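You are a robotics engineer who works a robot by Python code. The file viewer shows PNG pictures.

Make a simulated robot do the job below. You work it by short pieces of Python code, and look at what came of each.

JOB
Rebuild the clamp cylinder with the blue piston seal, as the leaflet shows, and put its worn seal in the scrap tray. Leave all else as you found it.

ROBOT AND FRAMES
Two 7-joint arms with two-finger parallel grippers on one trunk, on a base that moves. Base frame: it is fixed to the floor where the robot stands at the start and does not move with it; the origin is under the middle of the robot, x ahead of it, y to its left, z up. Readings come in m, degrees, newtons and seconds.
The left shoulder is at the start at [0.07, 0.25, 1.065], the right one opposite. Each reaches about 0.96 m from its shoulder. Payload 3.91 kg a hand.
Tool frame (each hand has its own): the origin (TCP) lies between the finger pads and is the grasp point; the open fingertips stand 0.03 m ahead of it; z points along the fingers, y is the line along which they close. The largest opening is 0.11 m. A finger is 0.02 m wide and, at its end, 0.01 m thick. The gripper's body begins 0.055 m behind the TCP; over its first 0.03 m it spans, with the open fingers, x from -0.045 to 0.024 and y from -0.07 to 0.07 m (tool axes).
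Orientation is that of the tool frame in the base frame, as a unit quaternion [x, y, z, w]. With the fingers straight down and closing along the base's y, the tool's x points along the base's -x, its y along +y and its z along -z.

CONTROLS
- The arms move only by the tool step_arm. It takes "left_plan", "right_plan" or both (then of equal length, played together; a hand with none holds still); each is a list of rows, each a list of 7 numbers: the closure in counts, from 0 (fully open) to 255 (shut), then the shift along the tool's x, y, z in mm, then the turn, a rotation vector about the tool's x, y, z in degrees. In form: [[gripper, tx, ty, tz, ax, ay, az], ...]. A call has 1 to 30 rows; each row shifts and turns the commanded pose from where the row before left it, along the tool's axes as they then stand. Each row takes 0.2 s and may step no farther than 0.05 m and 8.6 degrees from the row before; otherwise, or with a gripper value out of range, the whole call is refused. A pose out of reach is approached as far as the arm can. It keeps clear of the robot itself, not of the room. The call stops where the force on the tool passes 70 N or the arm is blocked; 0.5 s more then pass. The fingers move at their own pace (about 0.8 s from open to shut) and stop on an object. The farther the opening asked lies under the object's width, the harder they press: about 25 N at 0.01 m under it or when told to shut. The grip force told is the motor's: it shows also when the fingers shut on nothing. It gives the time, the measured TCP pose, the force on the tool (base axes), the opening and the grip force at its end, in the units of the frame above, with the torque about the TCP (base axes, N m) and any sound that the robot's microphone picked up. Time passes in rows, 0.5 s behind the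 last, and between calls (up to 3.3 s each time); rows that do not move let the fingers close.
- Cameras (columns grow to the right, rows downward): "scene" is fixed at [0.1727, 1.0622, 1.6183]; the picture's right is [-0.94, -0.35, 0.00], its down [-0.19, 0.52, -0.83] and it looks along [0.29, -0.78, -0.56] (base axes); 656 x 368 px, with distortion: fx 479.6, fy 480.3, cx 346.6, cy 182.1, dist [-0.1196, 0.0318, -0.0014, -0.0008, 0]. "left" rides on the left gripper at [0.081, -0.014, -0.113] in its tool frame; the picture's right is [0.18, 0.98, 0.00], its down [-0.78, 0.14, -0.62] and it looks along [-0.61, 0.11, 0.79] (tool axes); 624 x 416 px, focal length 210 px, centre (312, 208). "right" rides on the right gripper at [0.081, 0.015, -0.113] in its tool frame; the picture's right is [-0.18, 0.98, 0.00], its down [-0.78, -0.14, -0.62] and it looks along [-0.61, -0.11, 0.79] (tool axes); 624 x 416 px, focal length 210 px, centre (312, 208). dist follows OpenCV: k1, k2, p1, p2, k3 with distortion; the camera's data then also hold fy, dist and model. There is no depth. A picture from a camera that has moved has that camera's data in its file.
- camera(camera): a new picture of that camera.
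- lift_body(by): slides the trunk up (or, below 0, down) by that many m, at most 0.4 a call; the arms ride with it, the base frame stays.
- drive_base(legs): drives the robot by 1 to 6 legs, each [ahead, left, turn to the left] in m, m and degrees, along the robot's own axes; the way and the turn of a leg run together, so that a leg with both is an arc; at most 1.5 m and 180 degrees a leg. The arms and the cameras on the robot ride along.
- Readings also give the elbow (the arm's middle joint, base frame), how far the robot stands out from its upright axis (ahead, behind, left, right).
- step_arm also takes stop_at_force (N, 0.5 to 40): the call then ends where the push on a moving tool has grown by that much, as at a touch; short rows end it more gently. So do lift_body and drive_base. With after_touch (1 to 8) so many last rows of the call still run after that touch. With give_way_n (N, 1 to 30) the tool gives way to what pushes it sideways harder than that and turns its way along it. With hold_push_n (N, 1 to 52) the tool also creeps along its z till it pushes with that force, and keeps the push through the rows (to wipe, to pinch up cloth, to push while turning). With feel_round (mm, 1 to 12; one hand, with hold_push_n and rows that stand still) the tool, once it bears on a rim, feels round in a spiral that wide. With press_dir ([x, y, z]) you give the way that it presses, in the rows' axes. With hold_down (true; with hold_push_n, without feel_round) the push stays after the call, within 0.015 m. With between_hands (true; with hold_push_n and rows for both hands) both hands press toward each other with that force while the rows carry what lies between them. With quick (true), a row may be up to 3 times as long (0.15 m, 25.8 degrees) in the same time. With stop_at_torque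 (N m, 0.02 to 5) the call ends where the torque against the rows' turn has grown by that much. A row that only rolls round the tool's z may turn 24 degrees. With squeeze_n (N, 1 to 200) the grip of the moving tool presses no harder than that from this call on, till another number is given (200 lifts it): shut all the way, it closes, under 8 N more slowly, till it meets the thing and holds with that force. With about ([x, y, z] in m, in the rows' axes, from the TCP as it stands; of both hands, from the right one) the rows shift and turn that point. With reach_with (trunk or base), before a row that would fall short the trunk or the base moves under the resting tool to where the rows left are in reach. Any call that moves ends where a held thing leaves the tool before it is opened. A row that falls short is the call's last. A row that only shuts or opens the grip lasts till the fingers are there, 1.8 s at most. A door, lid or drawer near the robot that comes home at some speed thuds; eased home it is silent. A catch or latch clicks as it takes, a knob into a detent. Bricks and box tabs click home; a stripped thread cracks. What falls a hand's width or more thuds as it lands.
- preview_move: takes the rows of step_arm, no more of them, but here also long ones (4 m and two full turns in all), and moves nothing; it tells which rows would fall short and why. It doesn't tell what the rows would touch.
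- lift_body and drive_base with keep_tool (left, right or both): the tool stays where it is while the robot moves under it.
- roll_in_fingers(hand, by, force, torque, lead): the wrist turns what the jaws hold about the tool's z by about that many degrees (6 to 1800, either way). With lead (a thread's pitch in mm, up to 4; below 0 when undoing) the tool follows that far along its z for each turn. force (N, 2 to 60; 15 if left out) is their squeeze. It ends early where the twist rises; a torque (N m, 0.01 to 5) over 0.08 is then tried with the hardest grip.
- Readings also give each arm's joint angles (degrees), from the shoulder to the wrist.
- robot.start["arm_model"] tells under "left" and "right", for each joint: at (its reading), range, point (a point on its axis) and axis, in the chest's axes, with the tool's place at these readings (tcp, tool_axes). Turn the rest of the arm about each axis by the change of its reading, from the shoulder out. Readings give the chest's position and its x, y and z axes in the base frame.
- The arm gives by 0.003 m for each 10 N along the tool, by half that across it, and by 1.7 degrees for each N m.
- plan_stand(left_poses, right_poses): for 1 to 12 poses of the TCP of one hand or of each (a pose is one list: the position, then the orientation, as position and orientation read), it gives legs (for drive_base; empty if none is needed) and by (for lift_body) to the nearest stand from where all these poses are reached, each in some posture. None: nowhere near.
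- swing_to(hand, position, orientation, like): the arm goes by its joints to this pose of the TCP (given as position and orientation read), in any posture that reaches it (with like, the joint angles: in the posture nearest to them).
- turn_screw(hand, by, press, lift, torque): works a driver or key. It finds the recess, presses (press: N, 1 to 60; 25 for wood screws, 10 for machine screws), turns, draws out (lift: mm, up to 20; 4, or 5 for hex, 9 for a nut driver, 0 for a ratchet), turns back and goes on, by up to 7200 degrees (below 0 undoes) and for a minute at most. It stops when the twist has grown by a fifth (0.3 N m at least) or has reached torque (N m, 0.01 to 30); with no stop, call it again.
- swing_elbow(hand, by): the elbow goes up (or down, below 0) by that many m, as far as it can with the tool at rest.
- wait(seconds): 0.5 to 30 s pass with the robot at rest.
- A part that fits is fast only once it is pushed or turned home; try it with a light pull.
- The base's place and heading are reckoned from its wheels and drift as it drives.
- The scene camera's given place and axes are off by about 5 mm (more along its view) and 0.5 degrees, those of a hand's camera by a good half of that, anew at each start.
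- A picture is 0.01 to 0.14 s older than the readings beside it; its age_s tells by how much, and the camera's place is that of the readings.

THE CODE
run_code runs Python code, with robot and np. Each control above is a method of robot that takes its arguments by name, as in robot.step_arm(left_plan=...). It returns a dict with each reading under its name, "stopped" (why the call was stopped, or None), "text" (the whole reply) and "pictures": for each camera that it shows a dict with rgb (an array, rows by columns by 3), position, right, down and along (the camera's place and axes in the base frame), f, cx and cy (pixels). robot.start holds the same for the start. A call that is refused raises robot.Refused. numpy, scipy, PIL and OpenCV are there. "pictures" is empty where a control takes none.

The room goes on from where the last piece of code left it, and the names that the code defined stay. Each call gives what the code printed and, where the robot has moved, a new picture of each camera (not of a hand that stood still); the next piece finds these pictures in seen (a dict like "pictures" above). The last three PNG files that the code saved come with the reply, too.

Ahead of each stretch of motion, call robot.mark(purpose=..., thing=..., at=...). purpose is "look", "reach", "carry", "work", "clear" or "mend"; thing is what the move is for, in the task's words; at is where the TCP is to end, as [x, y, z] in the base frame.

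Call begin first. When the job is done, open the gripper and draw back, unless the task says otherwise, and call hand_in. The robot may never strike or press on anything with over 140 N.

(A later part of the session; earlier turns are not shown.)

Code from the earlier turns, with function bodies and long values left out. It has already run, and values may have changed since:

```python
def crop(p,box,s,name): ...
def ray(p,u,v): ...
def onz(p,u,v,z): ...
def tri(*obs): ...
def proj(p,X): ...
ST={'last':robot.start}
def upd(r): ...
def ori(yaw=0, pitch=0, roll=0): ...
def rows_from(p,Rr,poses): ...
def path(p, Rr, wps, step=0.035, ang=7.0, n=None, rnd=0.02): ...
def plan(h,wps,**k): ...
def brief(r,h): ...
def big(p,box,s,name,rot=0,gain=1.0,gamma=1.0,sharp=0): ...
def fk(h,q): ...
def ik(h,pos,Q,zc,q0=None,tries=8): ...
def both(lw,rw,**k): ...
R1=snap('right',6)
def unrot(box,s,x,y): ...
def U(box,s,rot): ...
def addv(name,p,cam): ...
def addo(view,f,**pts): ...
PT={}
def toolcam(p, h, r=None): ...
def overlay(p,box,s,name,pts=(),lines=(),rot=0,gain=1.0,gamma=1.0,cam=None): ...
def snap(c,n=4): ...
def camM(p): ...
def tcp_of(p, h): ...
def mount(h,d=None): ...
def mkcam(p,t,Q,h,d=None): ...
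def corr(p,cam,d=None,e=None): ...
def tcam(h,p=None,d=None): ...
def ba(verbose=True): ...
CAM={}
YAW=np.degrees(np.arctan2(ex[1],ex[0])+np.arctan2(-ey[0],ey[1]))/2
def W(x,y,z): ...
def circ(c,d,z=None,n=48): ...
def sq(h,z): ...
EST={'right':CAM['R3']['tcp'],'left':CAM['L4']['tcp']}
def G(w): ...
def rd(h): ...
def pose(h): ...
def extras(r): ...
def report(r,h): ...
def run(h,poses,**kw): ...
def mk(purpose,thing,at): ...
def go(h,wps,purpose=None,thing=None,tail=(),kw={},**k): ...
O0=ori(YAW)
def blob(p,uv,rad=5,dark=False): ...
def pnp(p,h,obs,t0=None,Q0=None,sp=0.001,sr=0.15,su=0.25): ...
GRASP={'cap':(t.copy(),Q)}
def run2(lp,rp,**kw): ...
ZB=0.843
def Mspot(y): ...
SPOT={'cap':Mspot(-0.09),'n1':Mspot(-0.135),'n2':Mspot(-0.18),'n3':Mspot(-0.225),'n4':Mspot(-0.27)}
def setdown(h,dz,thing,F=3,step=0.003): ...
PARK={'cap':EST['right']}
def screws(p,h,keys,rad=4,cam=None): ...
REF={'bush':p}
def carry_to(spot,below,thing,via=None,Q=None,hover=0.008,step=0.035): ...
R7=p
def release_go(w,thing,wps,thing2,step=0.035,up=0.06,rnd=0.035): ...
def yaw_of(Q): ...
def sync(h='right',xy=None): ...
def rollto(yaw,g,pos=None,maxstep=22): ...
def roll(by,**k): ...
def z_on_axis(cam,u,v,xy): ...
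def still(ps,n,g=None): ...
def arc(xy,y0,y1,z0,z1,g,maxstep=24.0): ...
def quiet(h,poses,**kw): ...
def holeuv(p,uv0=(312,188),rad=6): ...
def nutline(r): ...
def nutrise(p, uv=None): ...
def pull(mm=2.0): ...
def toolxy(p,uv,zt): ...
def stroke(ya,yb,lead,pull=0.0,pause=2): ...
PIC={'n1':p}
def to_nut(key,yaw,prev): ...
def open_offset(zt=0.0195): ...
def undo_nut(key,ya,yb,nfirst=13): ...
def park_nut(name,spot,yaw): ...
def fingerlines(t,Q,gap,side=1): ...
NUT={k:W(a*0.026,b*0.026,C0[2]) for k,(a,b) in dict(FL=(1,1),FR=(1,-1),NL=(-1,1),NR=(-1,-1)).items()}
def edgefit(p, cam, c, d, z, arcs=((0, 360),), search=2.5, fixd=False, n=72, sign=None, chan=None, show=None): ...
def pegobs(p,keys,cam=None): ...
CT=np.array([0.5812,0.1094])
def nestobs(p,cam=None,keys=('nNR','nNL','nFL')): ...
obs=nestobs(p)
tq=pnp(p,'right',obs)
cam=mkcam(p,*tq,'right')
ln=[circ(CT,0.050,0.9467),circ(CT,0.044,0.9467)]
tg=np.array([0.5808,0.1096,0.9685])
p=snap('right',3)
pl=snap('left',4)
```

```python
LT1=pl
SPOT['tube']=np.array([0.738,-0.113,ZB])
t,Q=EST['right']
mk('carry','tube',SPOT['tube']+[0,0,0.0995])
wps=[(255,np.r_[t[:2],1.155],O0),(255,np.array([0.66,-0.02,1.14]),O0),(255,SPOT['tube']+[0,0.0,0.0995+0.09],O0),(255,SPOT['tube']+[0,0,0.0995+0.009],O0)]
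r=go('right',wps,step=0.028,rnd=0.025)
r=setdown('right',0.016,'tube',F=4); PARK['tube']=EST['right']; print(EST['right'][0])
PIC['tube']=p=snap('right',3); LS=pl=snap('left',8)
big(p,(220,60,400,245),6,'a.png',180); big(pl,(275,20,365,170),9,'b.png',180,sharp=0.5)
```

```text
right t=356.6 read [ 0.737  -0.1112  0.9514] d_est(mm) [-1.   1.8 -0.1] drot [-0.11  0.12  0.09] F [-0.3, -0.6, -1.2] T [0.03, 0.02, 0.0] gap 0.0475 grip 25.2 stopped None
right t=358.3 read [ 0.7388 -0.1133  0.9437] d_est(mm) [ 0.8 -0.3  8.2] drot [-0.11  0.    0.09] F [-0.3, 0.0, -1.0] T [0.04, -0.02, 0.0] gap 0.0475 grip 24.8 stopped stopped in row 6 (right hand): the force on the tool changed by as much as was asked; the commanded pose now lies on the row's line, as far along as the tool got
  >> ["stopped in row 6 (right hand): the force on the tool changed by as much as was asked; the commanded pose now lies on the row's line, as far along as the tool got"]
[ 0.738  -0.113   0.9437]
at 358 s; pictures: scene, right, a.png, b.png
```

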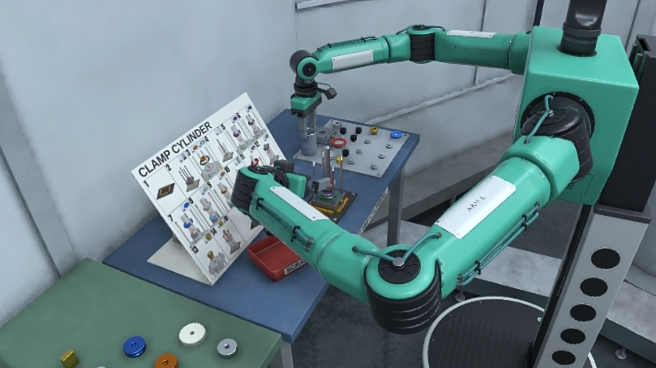

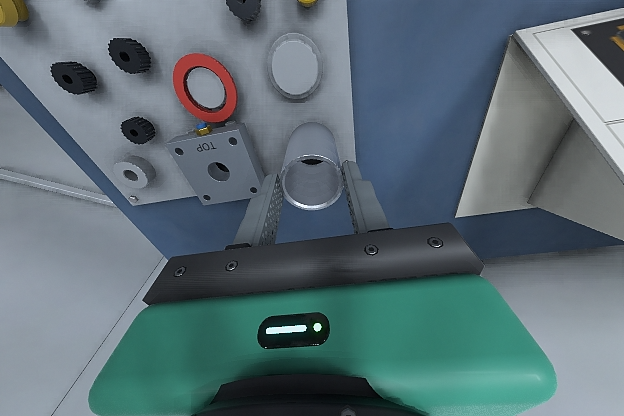

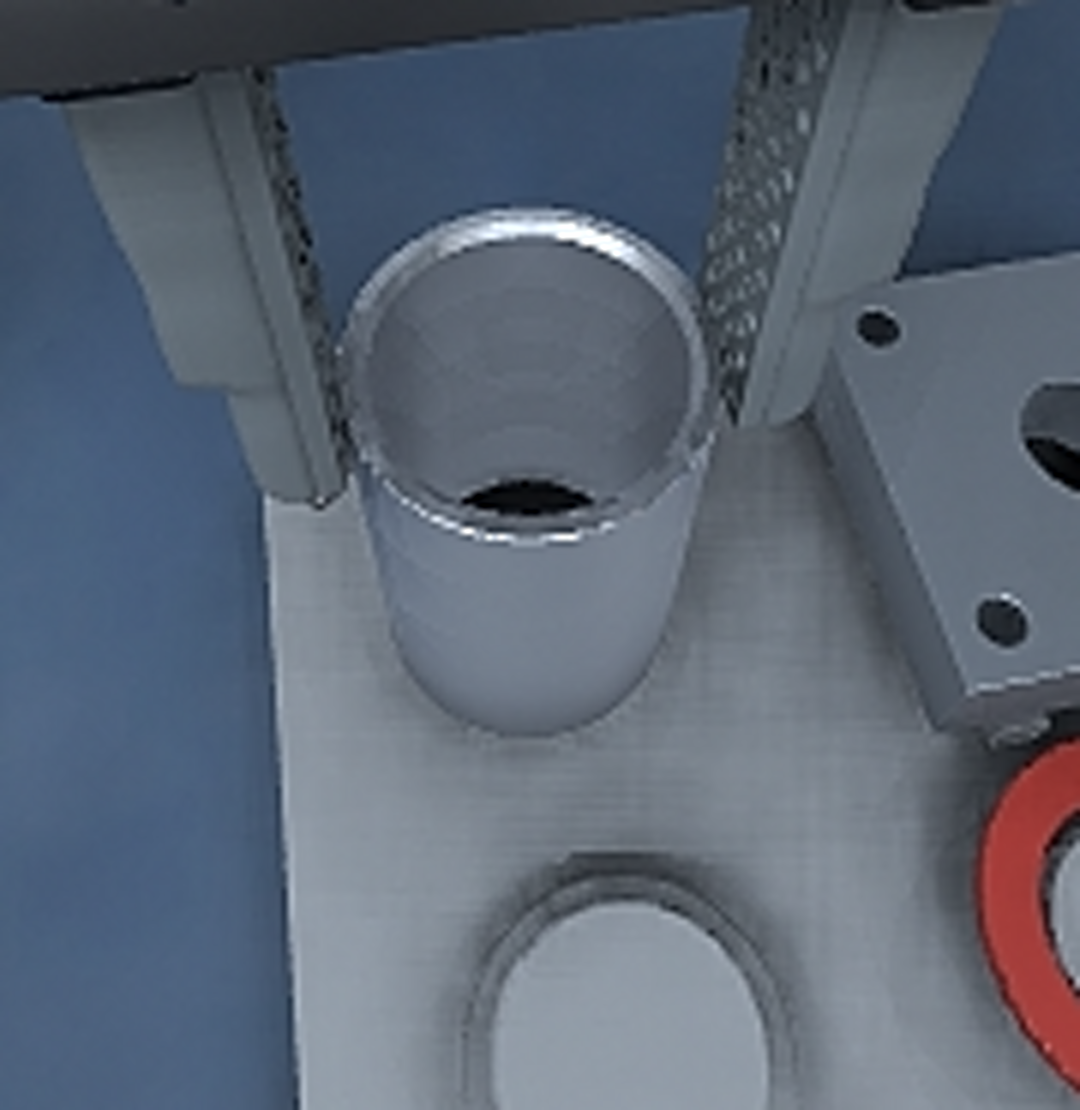

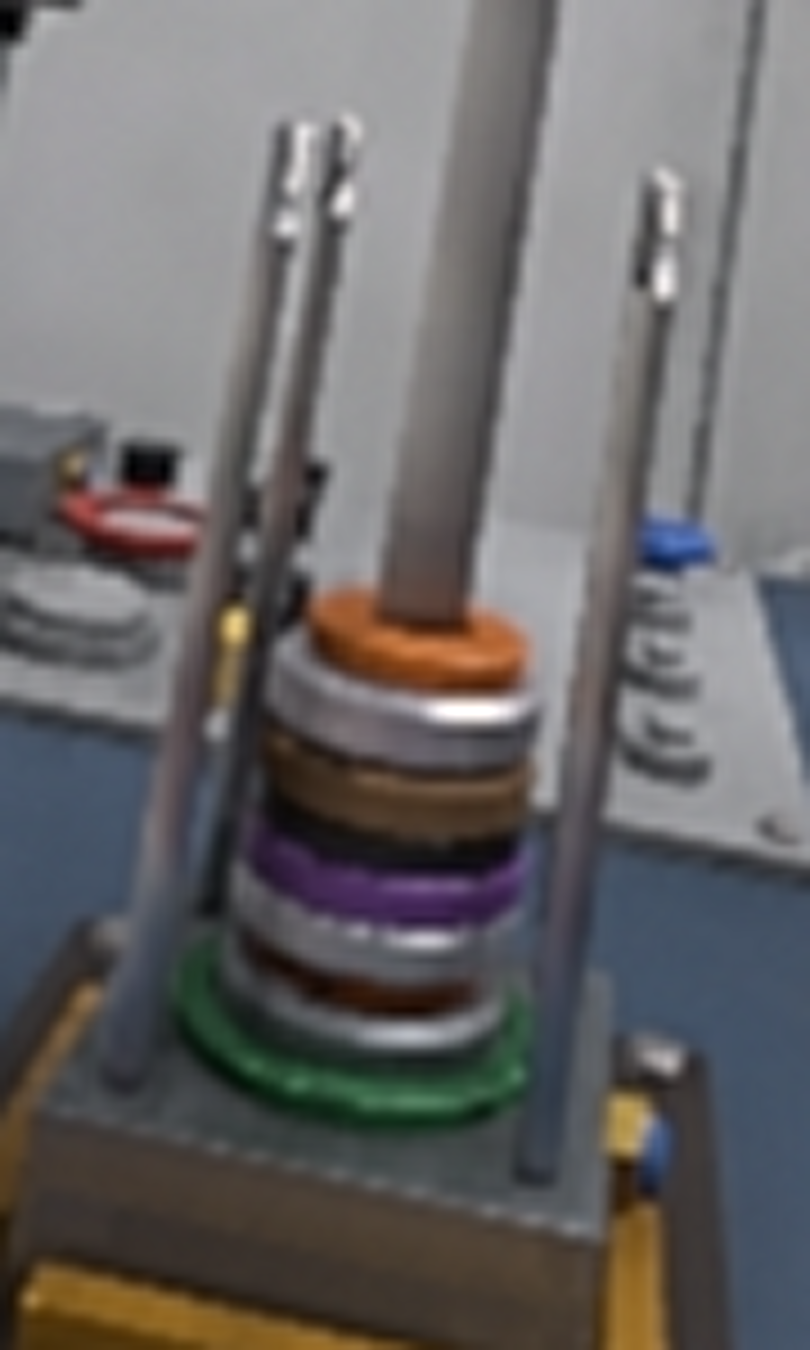

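```python
fL=U((275,20,365,170),9,1)
obsL=[('tFL',fL(296,122)),('tFR',fL(343,118)),(W(0.026,0.026,0.866),fL(123,1078)),(W(-0.026,0.026,0.866),fL(535,1172))]+screws(LS,'left',('nFL','nNR'),3,CAM['L5'])
tqL=pnp(LS,'left',obsL,*CAM['L5']['tcp'],sp=0.0005,sr=0.1,su=0.35); cL=mkcam(LS,*tqL,'left')
def ony(cam,u,v,y):
    o,d=ray(cam,u,v); return o+d*(y-o[1])/d[1]
for nm,(x,y),r_ in [('or top',(415,655),.015),('or bot',(410,686),.015),('si top',(405,712),.0195),('si bot',(400,765),.0195),('br top',(398,785),.0195),('br bot',(392,835),.0195),('bk bot',(388,868),.018),('pu bot',(383,925),.0195),('fl bot',(378,980),.0195)]:
    print(nm,ony(cL,*fL(x,y),0.1094+r_))
for nm,a,b in [('or',(308,622),(530,655)),('si',(268,680),(540,725)),('br',(264,748),(535,790)),('pu',(248,845),(527,885)),('rod',(382,580),(470,595))]:
    A=ony(cL,*fL(*a),0.1094);B=ony(cL,*fL(*b),0.1094); print(nm,(A+B)/2,np.linalg.norm(A-B))
print('blue',edgefit(R7,CAM['R7'],PT['A4'],0.04,0.8575,chan=(-1,0,1)),edgefit(R1,CAM['R1'],PT['A4'],0.04,0.8575,chan=(-1,0,1)),PT['A4'],PT['A1'],PT['A2'],PT['A3'])
ln=[circ(CT,0.030,0.9175),circ(CT,0.030,0.9135),circ(CT,0.039,0.9135),circ(CT,0.039,0.905),circ(CT,0.039,0.897)]
overlay(LS,(285,40,355,115),14,'a.png',(),ln,180,cam=cL)
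big(PIC['red'],(0,0,624,230),2.2,'b.png',180)
```

```text
pnp d(mm) [-0.17  0.12 -0.34] drot [ 0.03 -0.   -0.06] sd [0.31 0.44 0.33] res [ 0.2  0.1 -0.1 -0.4 -0.4 -0.9 -0.3 -0.9  0.6  1.2 -0.   0.6]
or top [0.5815 0.1244 0.918 ]
or bot [0.5815 0.1244 0.9141]
si top [0.5816 0.1289 0.9122]
si bot [0.5812 0.1289 0.9059]
br top [0.5811 0.1289 0.9035]
br bot [0.5809 0.1289 0.8976]
bk bot [0.5808 0.1274 0.8932]
pu bot [0.5803 0.1289 0.8872]
fl bot [0.5799 0.1289 0.8809]
or [0.5815 0.1094 0.9162] 0.031943159020028776
si [0.5823 0.1094 0.9077] 0.038962974510554055
br [0.5815 0.1094 0.8992] 0.03848519139060322
pu [0.5812 0.1094 0.887 ] 0.039165658021528695
rod [0.5815 0.1094 0.9229] 0.012768605681328067
blue (array([ 0.5098, -0.3017]), np.float64(0.03894313043110855), 0.03900810414672261) (array([ 0.5099, -0.3009]), np.float64(0.03920320308309726), 0.13600464137344953) [ 0.5097 -0.3022  0.855 ] [ 0.5201 -0.0976  0.8543] [ 0.5168 -0.166   0.8535] [ 0.5133 -0.2337  0.8542]
at 358 s; pictures: a.png, b.png
```

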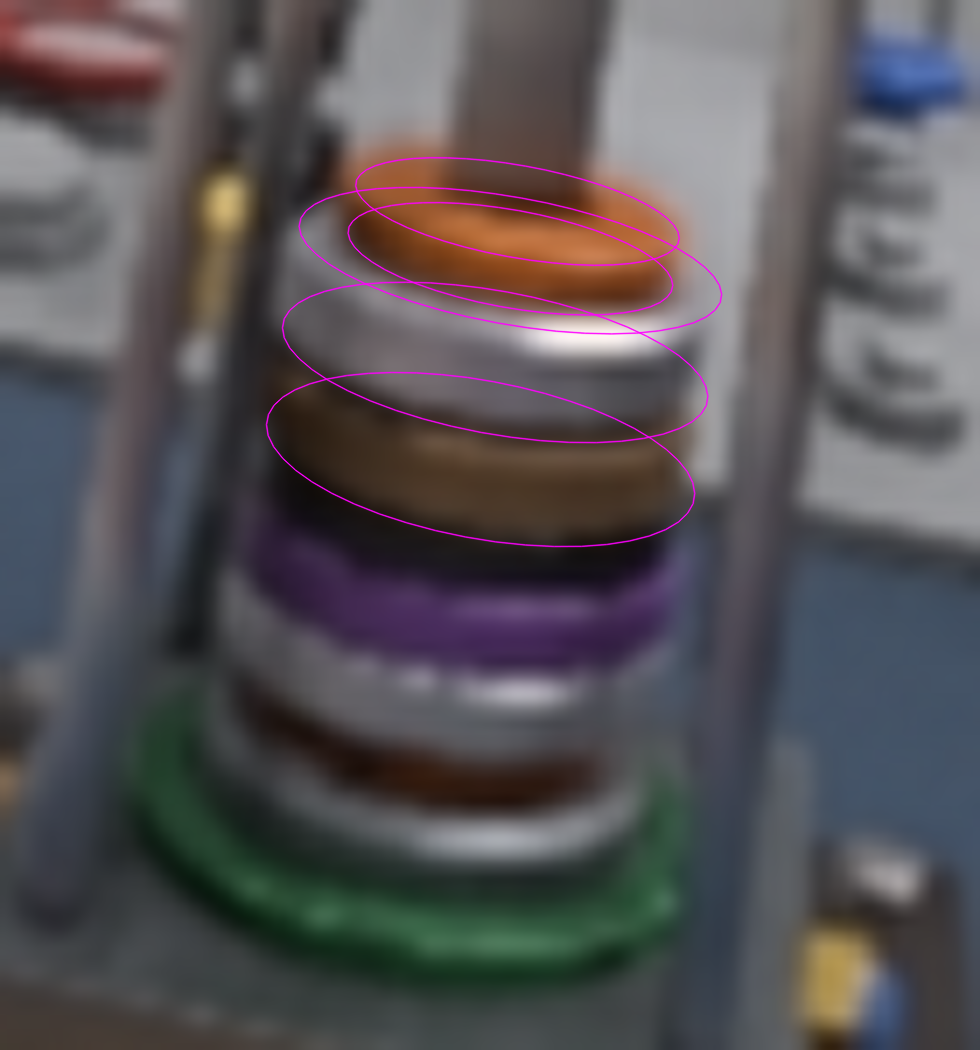

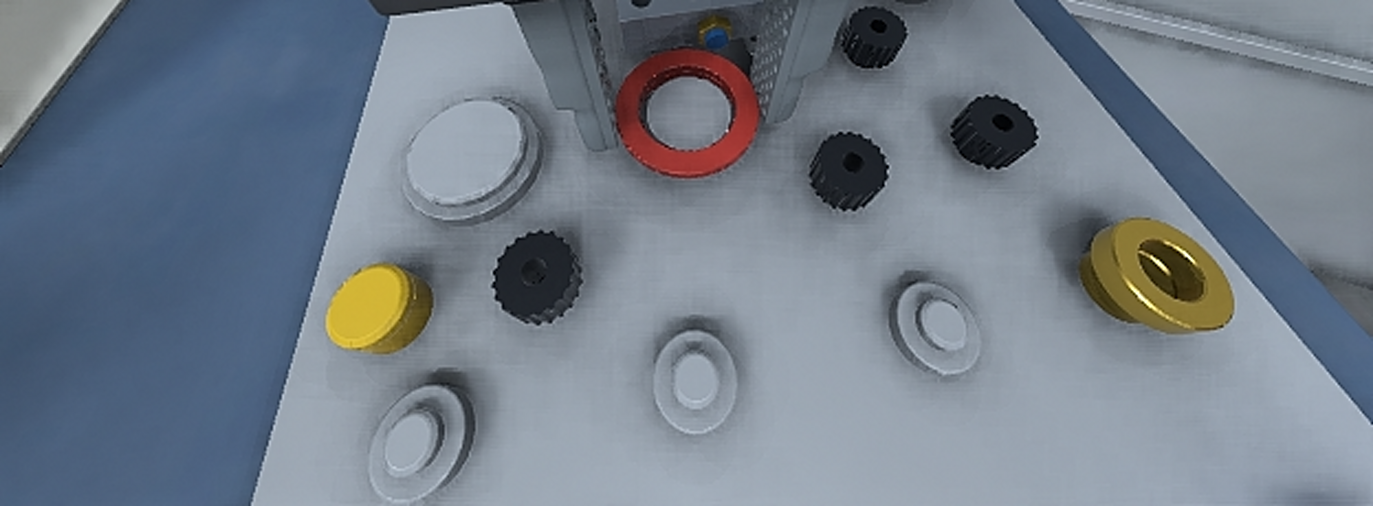

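```python
def side(c,zedge,yaw,phi=15,d=0.004,back=0.0,top=True):
    Q=ori(yaw,90-phi,180 if top else 0)
    t=np.r_[c[:2],zedge]-Q.apply([-0.01 if top else 0.01,0,0.03-d])-back*np.array([np.cos(np.radians(yaw)),np.sin(np.radians(yaw)),0])
    return t,Q
YD=YAW+45
print('table edge',[onz(CAM['R2'],u,v,0.839) for u,v in ((138,35),(250,14),(300,5))],[onz(CAM['R3'],u,v,0.839) for u,v in ((2,85),(150,44),(290,5))])
print(ST['last']['right_joint angles'])
for nm,(t,Q) in dict(bump=side(CT,0.915,YD),high=side(CT,1.03,YD),A1=side(PT['A1'],0.853,YAW),A2=side(PT['A2'],0.853,YAW),A4=side(PT['A4'],0.853,YAW),A4b=side(PT['A4'],0.853,10)).items():
    for q0 in ([60,10,-80,100,20,-60,-90],[60,20,-80,100,-150,60,80]):
        b=ik('right',t,Q,1.195,np.array(q0,float),1); print(nm,t,None if b is None else (round(b[0]),b[1].round(0),b[2].round(2)))
```

```text
table edge [array([ 0.4437, -0.3573,  0.839 ]), array([ 0.451, -0.186,  0.839]), array([ 0.4544, -0.1147,  0.839 ])] [array([ 0.4468, -0.3152,  0.839 ]), array([ 0.4568, -0.076 ,  0.839 ]), array([0.4645, 0.1111, 0.839 ])]
[83.0, 18.3, -86.6, 62.4, 83.4, -87.8, 47.0]
bump [0.5644 0.0943 0.9314] (33, array([  58.,   24.,  -89.,  111.,  -12.,  -46., -104.]), array([ 0.38, -0.4 ,  1.  ]))
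bump [0.5644 0.0943 0.9314] (0, array([   5.,  -13.,  -25.,  111., -164.,   50.,  -24.]), array([ 0.12, -0.15,  0.81]))
high [0.5644 0.0943 1.0464] (26, array([  73.,   25.,  -89.,  118.,    4.,  -53., -104.]), array([ 0.42, -0.4 ,  1.09]))
high [0.5644 0.0943 1.0464] None
A1 [ 0.4976 -0.0964  0.8694] (21, array([  21.,   31.,  -68.,  123.,  -41.,  -81., -103.]), array([ 0.2 , -0.44,  0.87]))
A1 [ 0.4976 -0.0964  0.8694] None
A2 [ 0.4943 -0.1648  0.8694] (17, array([ 22.,  43., -68., 127., -38., -77., -97.]), array([ 0.19, -0.51,  0.91]))
A2 [ 0.4943 -0.1648  0.8694] None
A4 [ 0.4872 -0.301   0.8694] (15, array([ 25.,  66., -73., 129., -38., -66., -78.]), array([ 0.15, -0.61,  1.04]))
A4 [ 0.4872 -0.301   0.8694] (3, array([ -18.,  -10.,   14.,  129., -161.,   37.,  -24.]), array([-0.04, -0.18,  0.82]))
A4b [ 0.4875 -0.3061  0.8694] (16, array([ 20.,  72., -67., 128., -43., -48., -74.]), array([ 0.12, -0.62,  1.07]))
A4b [ 0.4875 -0.3061  0.8694] (16, array([ -20.,    7.,   12.,  128., -144.,   37.,  -24.]), array([-0.05, -0.3 ,  0.82]))
at 358 s; pictures: none, as the robot has not moved
```

```python
def boxpts(x,y,z,s=0.006):
    ax=[np.linspace(a,b,max(2,int((b-a)/s)+1)) for a,b in (x,y,z)]; g=np.stack(np.meshgrid(*ax,indexing='ij'),-1).reshape(-1,3)
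    m=np.any([np.isclose(g[:,i],v) for i,ab in enumerate((x,y,z)) for v in ab],0); return g[m]
BODY=np.vstack([boxpts((-.045,.024),(-.03,.03),(-.125,-.055),.008),boxpts((-.024,.024),(-.072,.072),(-.085,-.055),.008),boxpts((-.032,.032),(-.106,.106),(-.13,-.08),.01),boxpts((-.05,.05),(-.05,.05),(-.25,-.13),.015),boxpts((.055,.108),(-.04,.04),(-.145,-.095),.01)])
def handpts(t,Q,gap):
    f=[]
    for s in (1,-1):
        for th,zz in ((.010,(0.008,.03)),(.0155,(-.055,.008))):
            b=boxpts((-.01,.01),(gap/2,gap/2+th),zz,.003); b[:,1]*=s; f.append(b)
    return t+Q.apply(np.vstack(f)),t+Q.apply(BODY)
def dcyl(P_,c,r,z0,z1):
    dr=np.linalg.norm(P_[:,:2]-np.array(c[:2]),axis=1)-r; dz=np.maximum(z0-P_[:,2],P_[:,2]-z1)
    return np.where((dr>0)&(dz>0),np.hypot(dr,dz),np.maximum(dr,dz)).min()
def clear(t,Q,gap,tube=True):
    Fp,B=handpts(t,Q,gap); out={}
    for nm,P_ in (('f',Fp),('b',B)):
        out[nm+'_rod']=dcyl(P_,CT,.007,.86,1.018); out[nm+'_tie']=min(dcyl(P_,n,.0025,.86,.985) for n in NUT.values())
        out[nm+'_base']=dcyl(P_,CT,.052,.84,.868)
        dx=(0.4605+0.047*P_[:,1])-P_[:,0]; dz=P_[:,2]-0.839; out[nm+'_table']=np.where((dx>0)&(dz>0),np.hypot(dx,dz),np.maximum(dx,dz)).min()
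        if tube: out[nm+'_tube']=dcyl(P_,SPOT['tube'],.024,.84,.922)
        m=(P_[:,1]>0.03)&(P_[:,1]<0.5)&(P_[:,2]<1.12)
        if m.any(): out[nm+'_leaf']=(((P_[m]-[0.69,0,0.84])@np.array([-0.85,0,0.53]))).min()
    return out
def check(ps,tube=True):
    res={}
    for i,(g,t,Q) in enumerate(ps):
        for k,v in clear(t,Q,0.1102*(1-g/255) if g<255 else 0.039,tube).items():
            if k not in res or v<res[k][0]: res[k]=(v,i)
    print({k:(round(v*1000),i) for k,(v,i) in res.items() if v<0.04})
def blend(a,b,s): return ori(*(np.array(a)+(np.array(b)-np.array(a))*s))
a_=(YAW,0,0); b_=(YD,75,-180)
t,Q=EST['right']; tp,Qp=side(CT,0.9152,YD,back=0.035)
wps=[(G(0.06),t+[0,0,0.03],Q),(G(0.04),np.array([0.70,-0.11,1.03]),blend(a_,b_,.15)),(G(0.04),np.array([0.62,-0.08,1.045]),blend(a_,b_,.4)),(G(0.04),np.array([0.55,-0.03,1.02]),blend(a_,b_,.65)),(G(0.04),np.array([0.515,0.035,0.96]),blend(a_,b_,.9)),(G(0.04),tp,Qp)]
ps=path(t,Q,wps,step=0.03,ang=8.0,rnd=0.03); print(len(ps)); check(ps)
rows=rows_from(t,Q,ps); print(max(np.linalg.norm(x[4:]) for x in rows))
ps2=path(t,Q,wps,step=0.05,ang=12,rnd=0.03); print(len(ps2),robot.preview_move(right_plan=rows_from(t,Q,ps2))['text'])
check([(G(0.04),*side(CT,0.9152,YD)),(G(0.044),*side(CT,0.907,YD))]); check([(G(0.044),*side(PT['A2'],0.853,YAW))])
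```

```text
31
{'f_rod': (26, 30), 'f_tie': (12, 28), 'f_tube': (9, 0)}
7.84884895658962
21 every row is in reach
{'f_rod': (13, 0), 'f_tie': (2, 1), 'f_base': (38, 1), 'b_tie': (30, 0)}
{'f_table': (13, 0), 'b_table': (23, 0)}
at 358 s; pictures: scene
```

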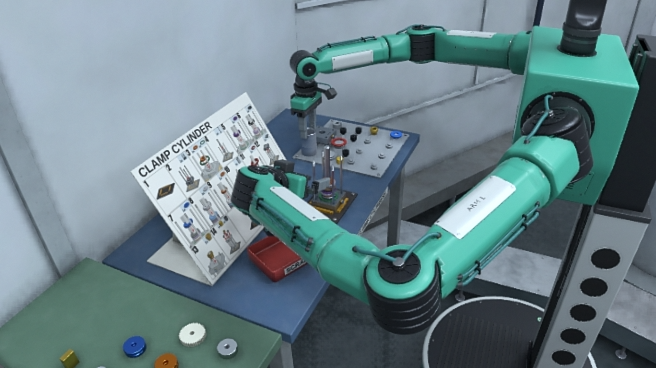

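```python
t,Q=EST['right']; mk('clear','tube',t+[0,0,0.03]); run('right',[(G(0.06),t,Q)])
wps[1]=(G(0.06),)+wps[1][1:]
ps=path(t,Q,wps,step=0.03,ang=8.0,rnd=0.03,n=30); print(max(np.linalg.norm(x[4:]) for x in rows_from(t,Q,ps)))
mk('reach','orange bumper',tp); r=run('right',ps); print(r['right_joint angles'],r['right_elbow'])
p=snap('right',5); pl=snap('left',3); cam=mkcam(p,*EST['right'],'right')
ln=[circ(CT,0.031,0.918),circ(CT,0.039,0.9135),circ(CT,0.039,0.9055),sq(0.035,0.866)]
overlay(p,(215,0,415,240),5,'a.png',[PT[k] for k in ('nNR','nFR','nNL','nFL','tFL','tFR','tNL','tNR')],ln,0,cam=cam,gamma=0.8)
big(pl,(220,0,380,170),6,'b.png',180)
```

```text
right t=358.8 read [ 0.7367 -0.1123  0.9434] d_est(mm) [-1.3  0.7 -0.3] drot [-0.11  0.12  0.09] F [0.4, -0.2, -0.1] T [0.0, 0.02, 0.0] gap 0.0601 grip 0.0 stopped None
8.119498920609953
right t=365.2 read [0.5386 0.0716 0.9313] d_est(mm) [ 0.2  0.6 -0.3] drot [-0.01  0.05  0.03] F [-1.0, 0.0, 0.0] T [-0.02, -0.01, -0.01] gap 0.0405 grip 0.1 stopped None
[89.9, 18.0, -126.3, 116.9, -20.1, -58.9, -61.4] [0.4548, -0.3563, 1.1818]
at 365 s; pictures: scene, right, a.png, b.png
```

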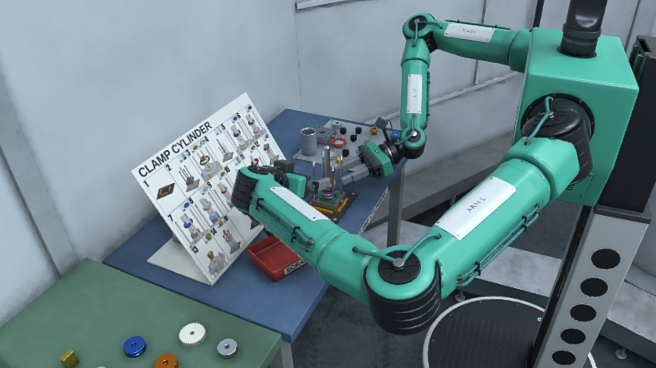

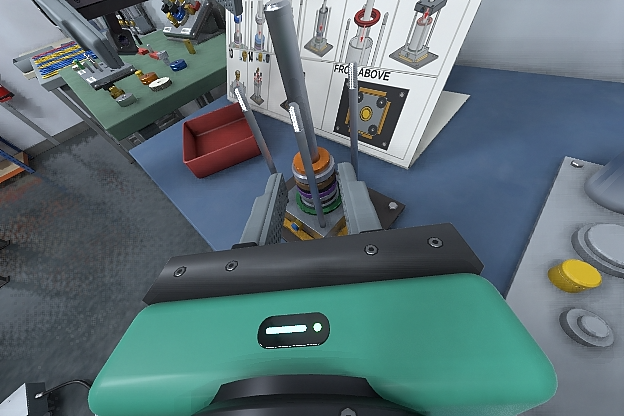

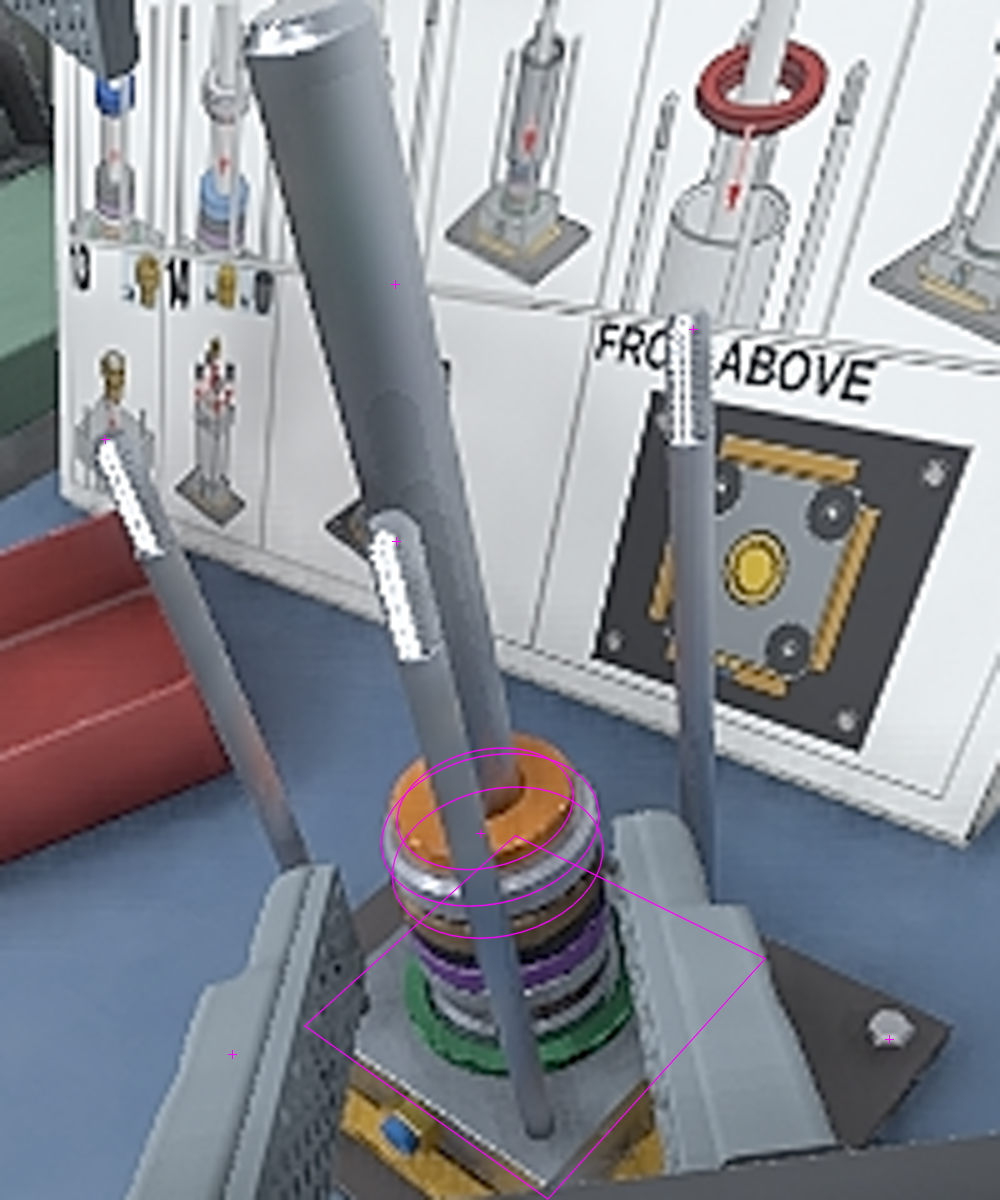

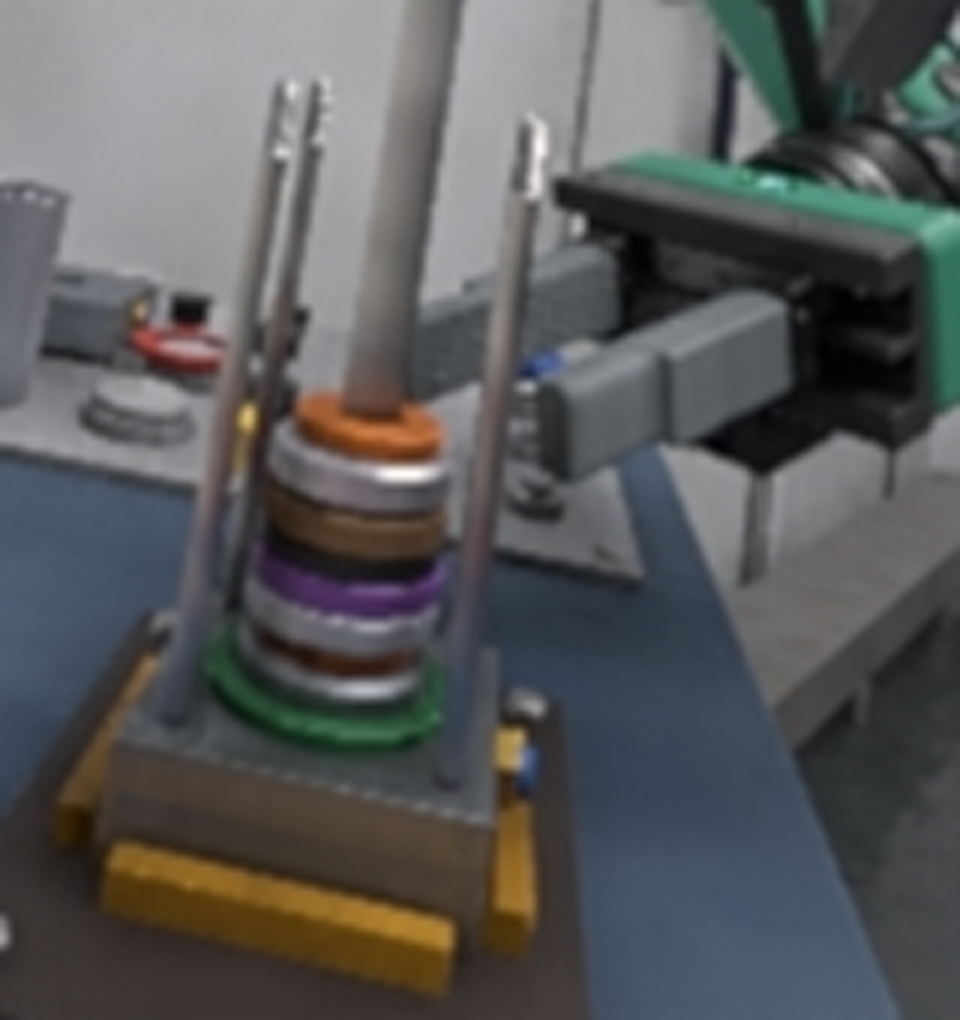

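```python
f=U((215,0,415,240),5,0)
big(p,(225,60,375,150),9,'a.png',0)
obs=[('tNR',f(395,524)),('tFR',f(690,320)),('nFR',f(890,1028)),(W(-.035,-.035,0.866),f(547,1187)),(W(-.026,-.026,0.866),f(539,1127)),('rod',f(308,24))]
tq=pnp(p,'right',obs,*tcp_of(p,'right')); print(tq[0],EST['right'][0],(tq[1]*EST['right'][1].inv()).as_rotvec(degrees=True))
cam=mkcam(p,*tq,'right')
print('bumper',edgefit(p,cam,CT,0.031,0.918,arcs=((-100,20),(65,190)),chan=(1,0,-1)))
def fingerbox(t,Q,gap,s):
    out=[]
    for y in (s*gap/2,s*(gap/2+.010)): out.append(t+Q.apply([(-.01,y,0.008),(-.01,y,0.03),(.01,y,0.03),(.01,y,0.008)]))
    return out
cL=mkcam(pl,*tqL,'left')
overlay(pl,(255,55,345,125),13,'b.png',(),fingerbox(*tq,0.0405,-1)+[circ(CT,0.031,0.918),circ(CT,0.039,0.9135)],180,cam=cL)
ln=[circ(CT,0.031,0.918),circ(CT,0.031,0.9135),circ(CT,0.039,0.9135)]
overlay(p,(280,135,350,225),12,'c.png',(),ln,0,cam=cam)
```

```text
pnp d(mm) [-3.49 -1.76 -0.85] drot [ 0.19 -0.01  0.04] sd [0.18 0.2  0.13] res [-0.   0.5 -0.3 -0.1 -0.5  0.3  0.1 -0.3  0.7  0.2  0.2 -0.4]
[0.5362 0.069  0.9315] [0.5384 0.071  0.9316] [ 0.2582 -0.0395  0.0811]
bumper (array([0.5816, 0.1106]), np.float64(0.03240690058121777), 0.16387949601110202)
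at 365 s; pictures: a.png, b.png, c.png
```

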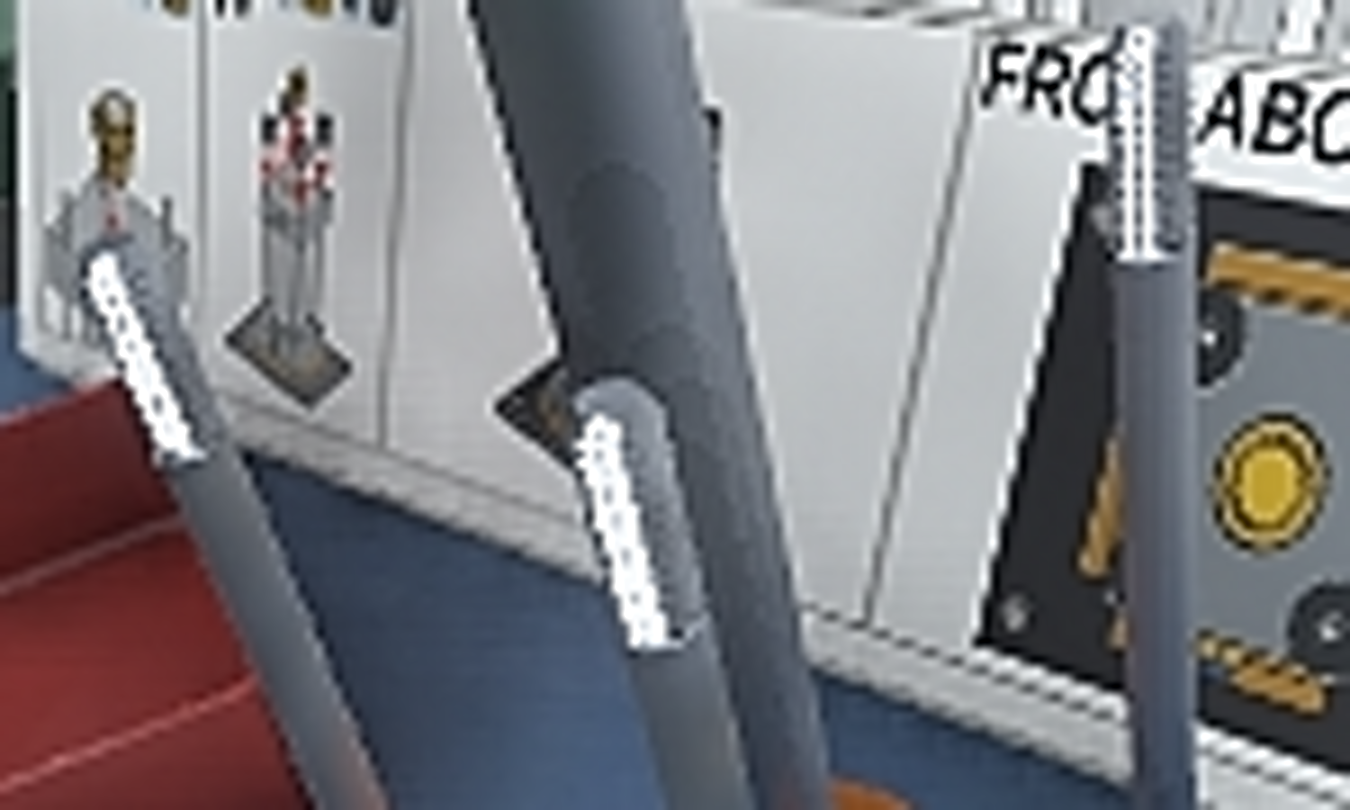

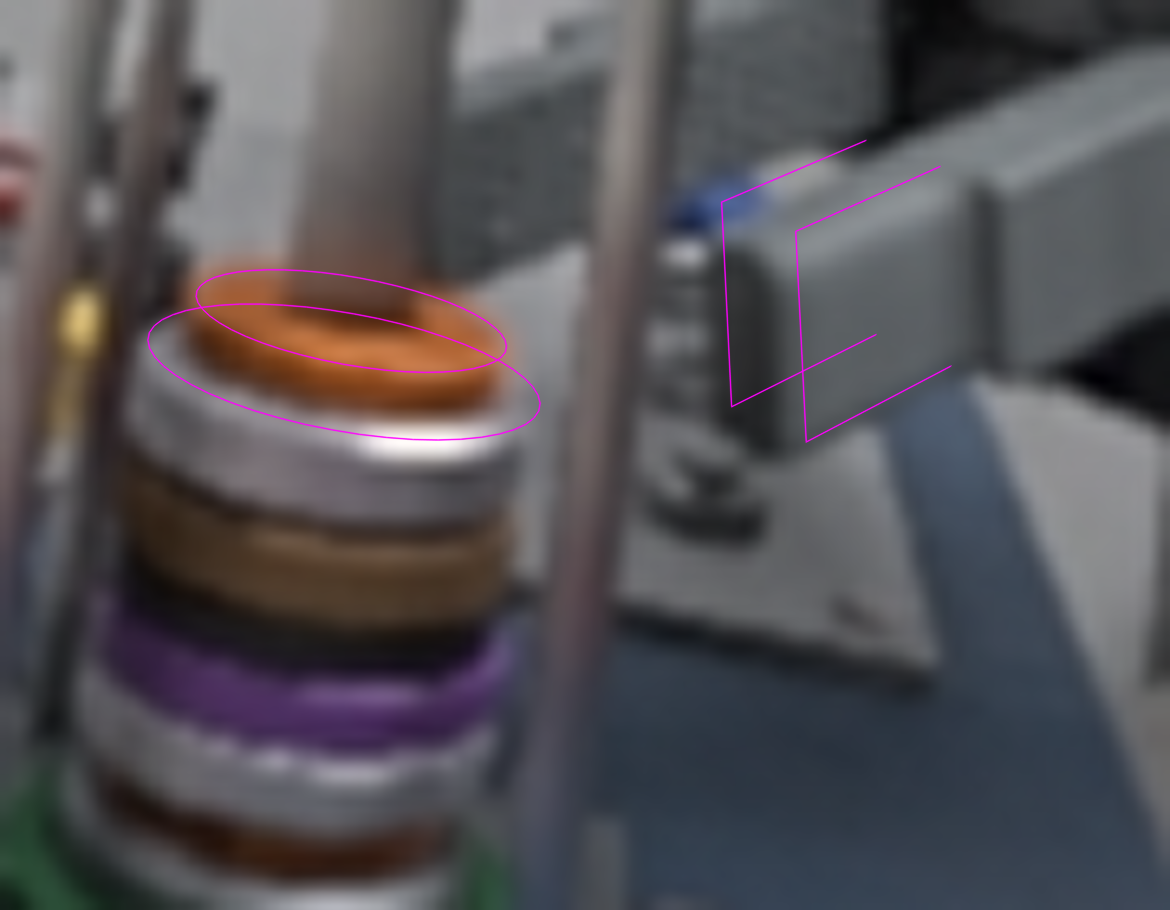

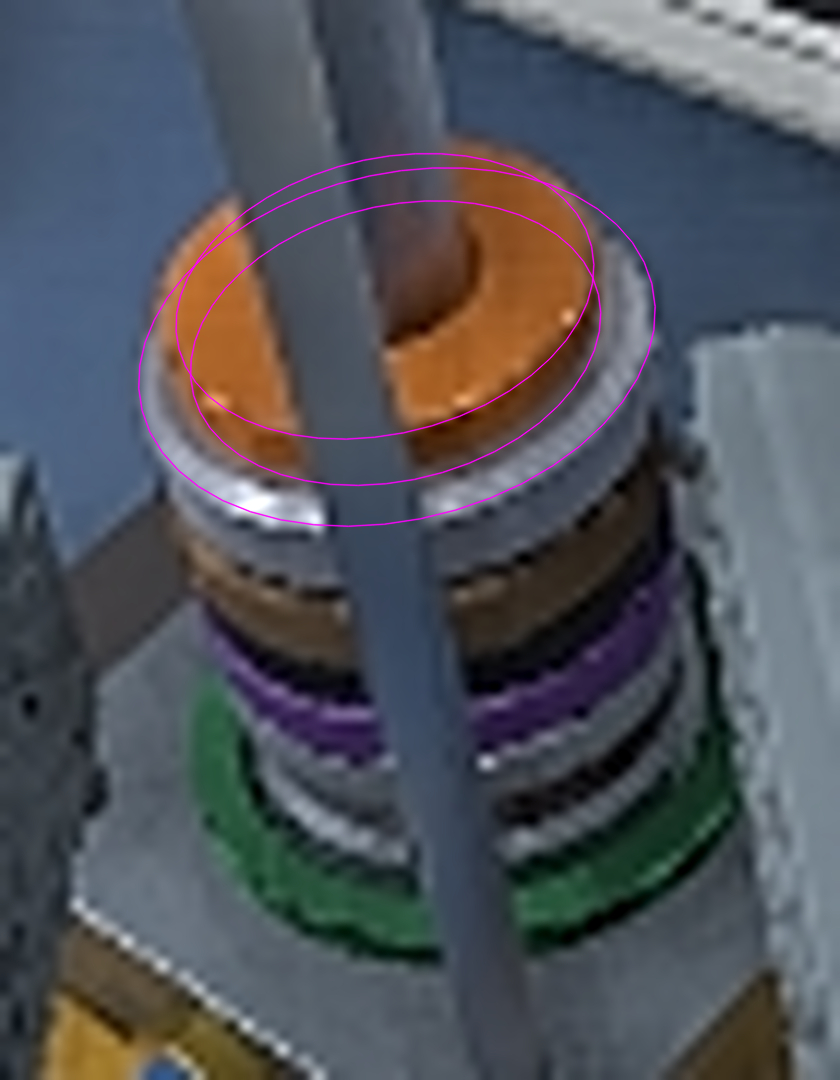

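```python
RS1=p; LS1=pl
big(p,(540,140,624,360),6,'a.png',0,gain=1.2)
big(pl,(262,62,302,102),24,'b.png',180,sharp=0.7,gamma=0.8)
print(p['read']['right_position'],tcp_of(p,'right')[0],p['position'],pl['position'],LS['position'],pl['along'],LS['along'])
```

```text
[0.5386, 0.0716, 0.9313] [0.5397 0.0708 0.9324] [0.4843 0.0008 1.0383] [0.5793 0.3996 0.9937] [0.5792 0.3996 0.9937] [ 0.065  -0.973   0.2216] [ 0.065  -0.973   0.2217]
at 365 s; pictures: a.png, b.png
```

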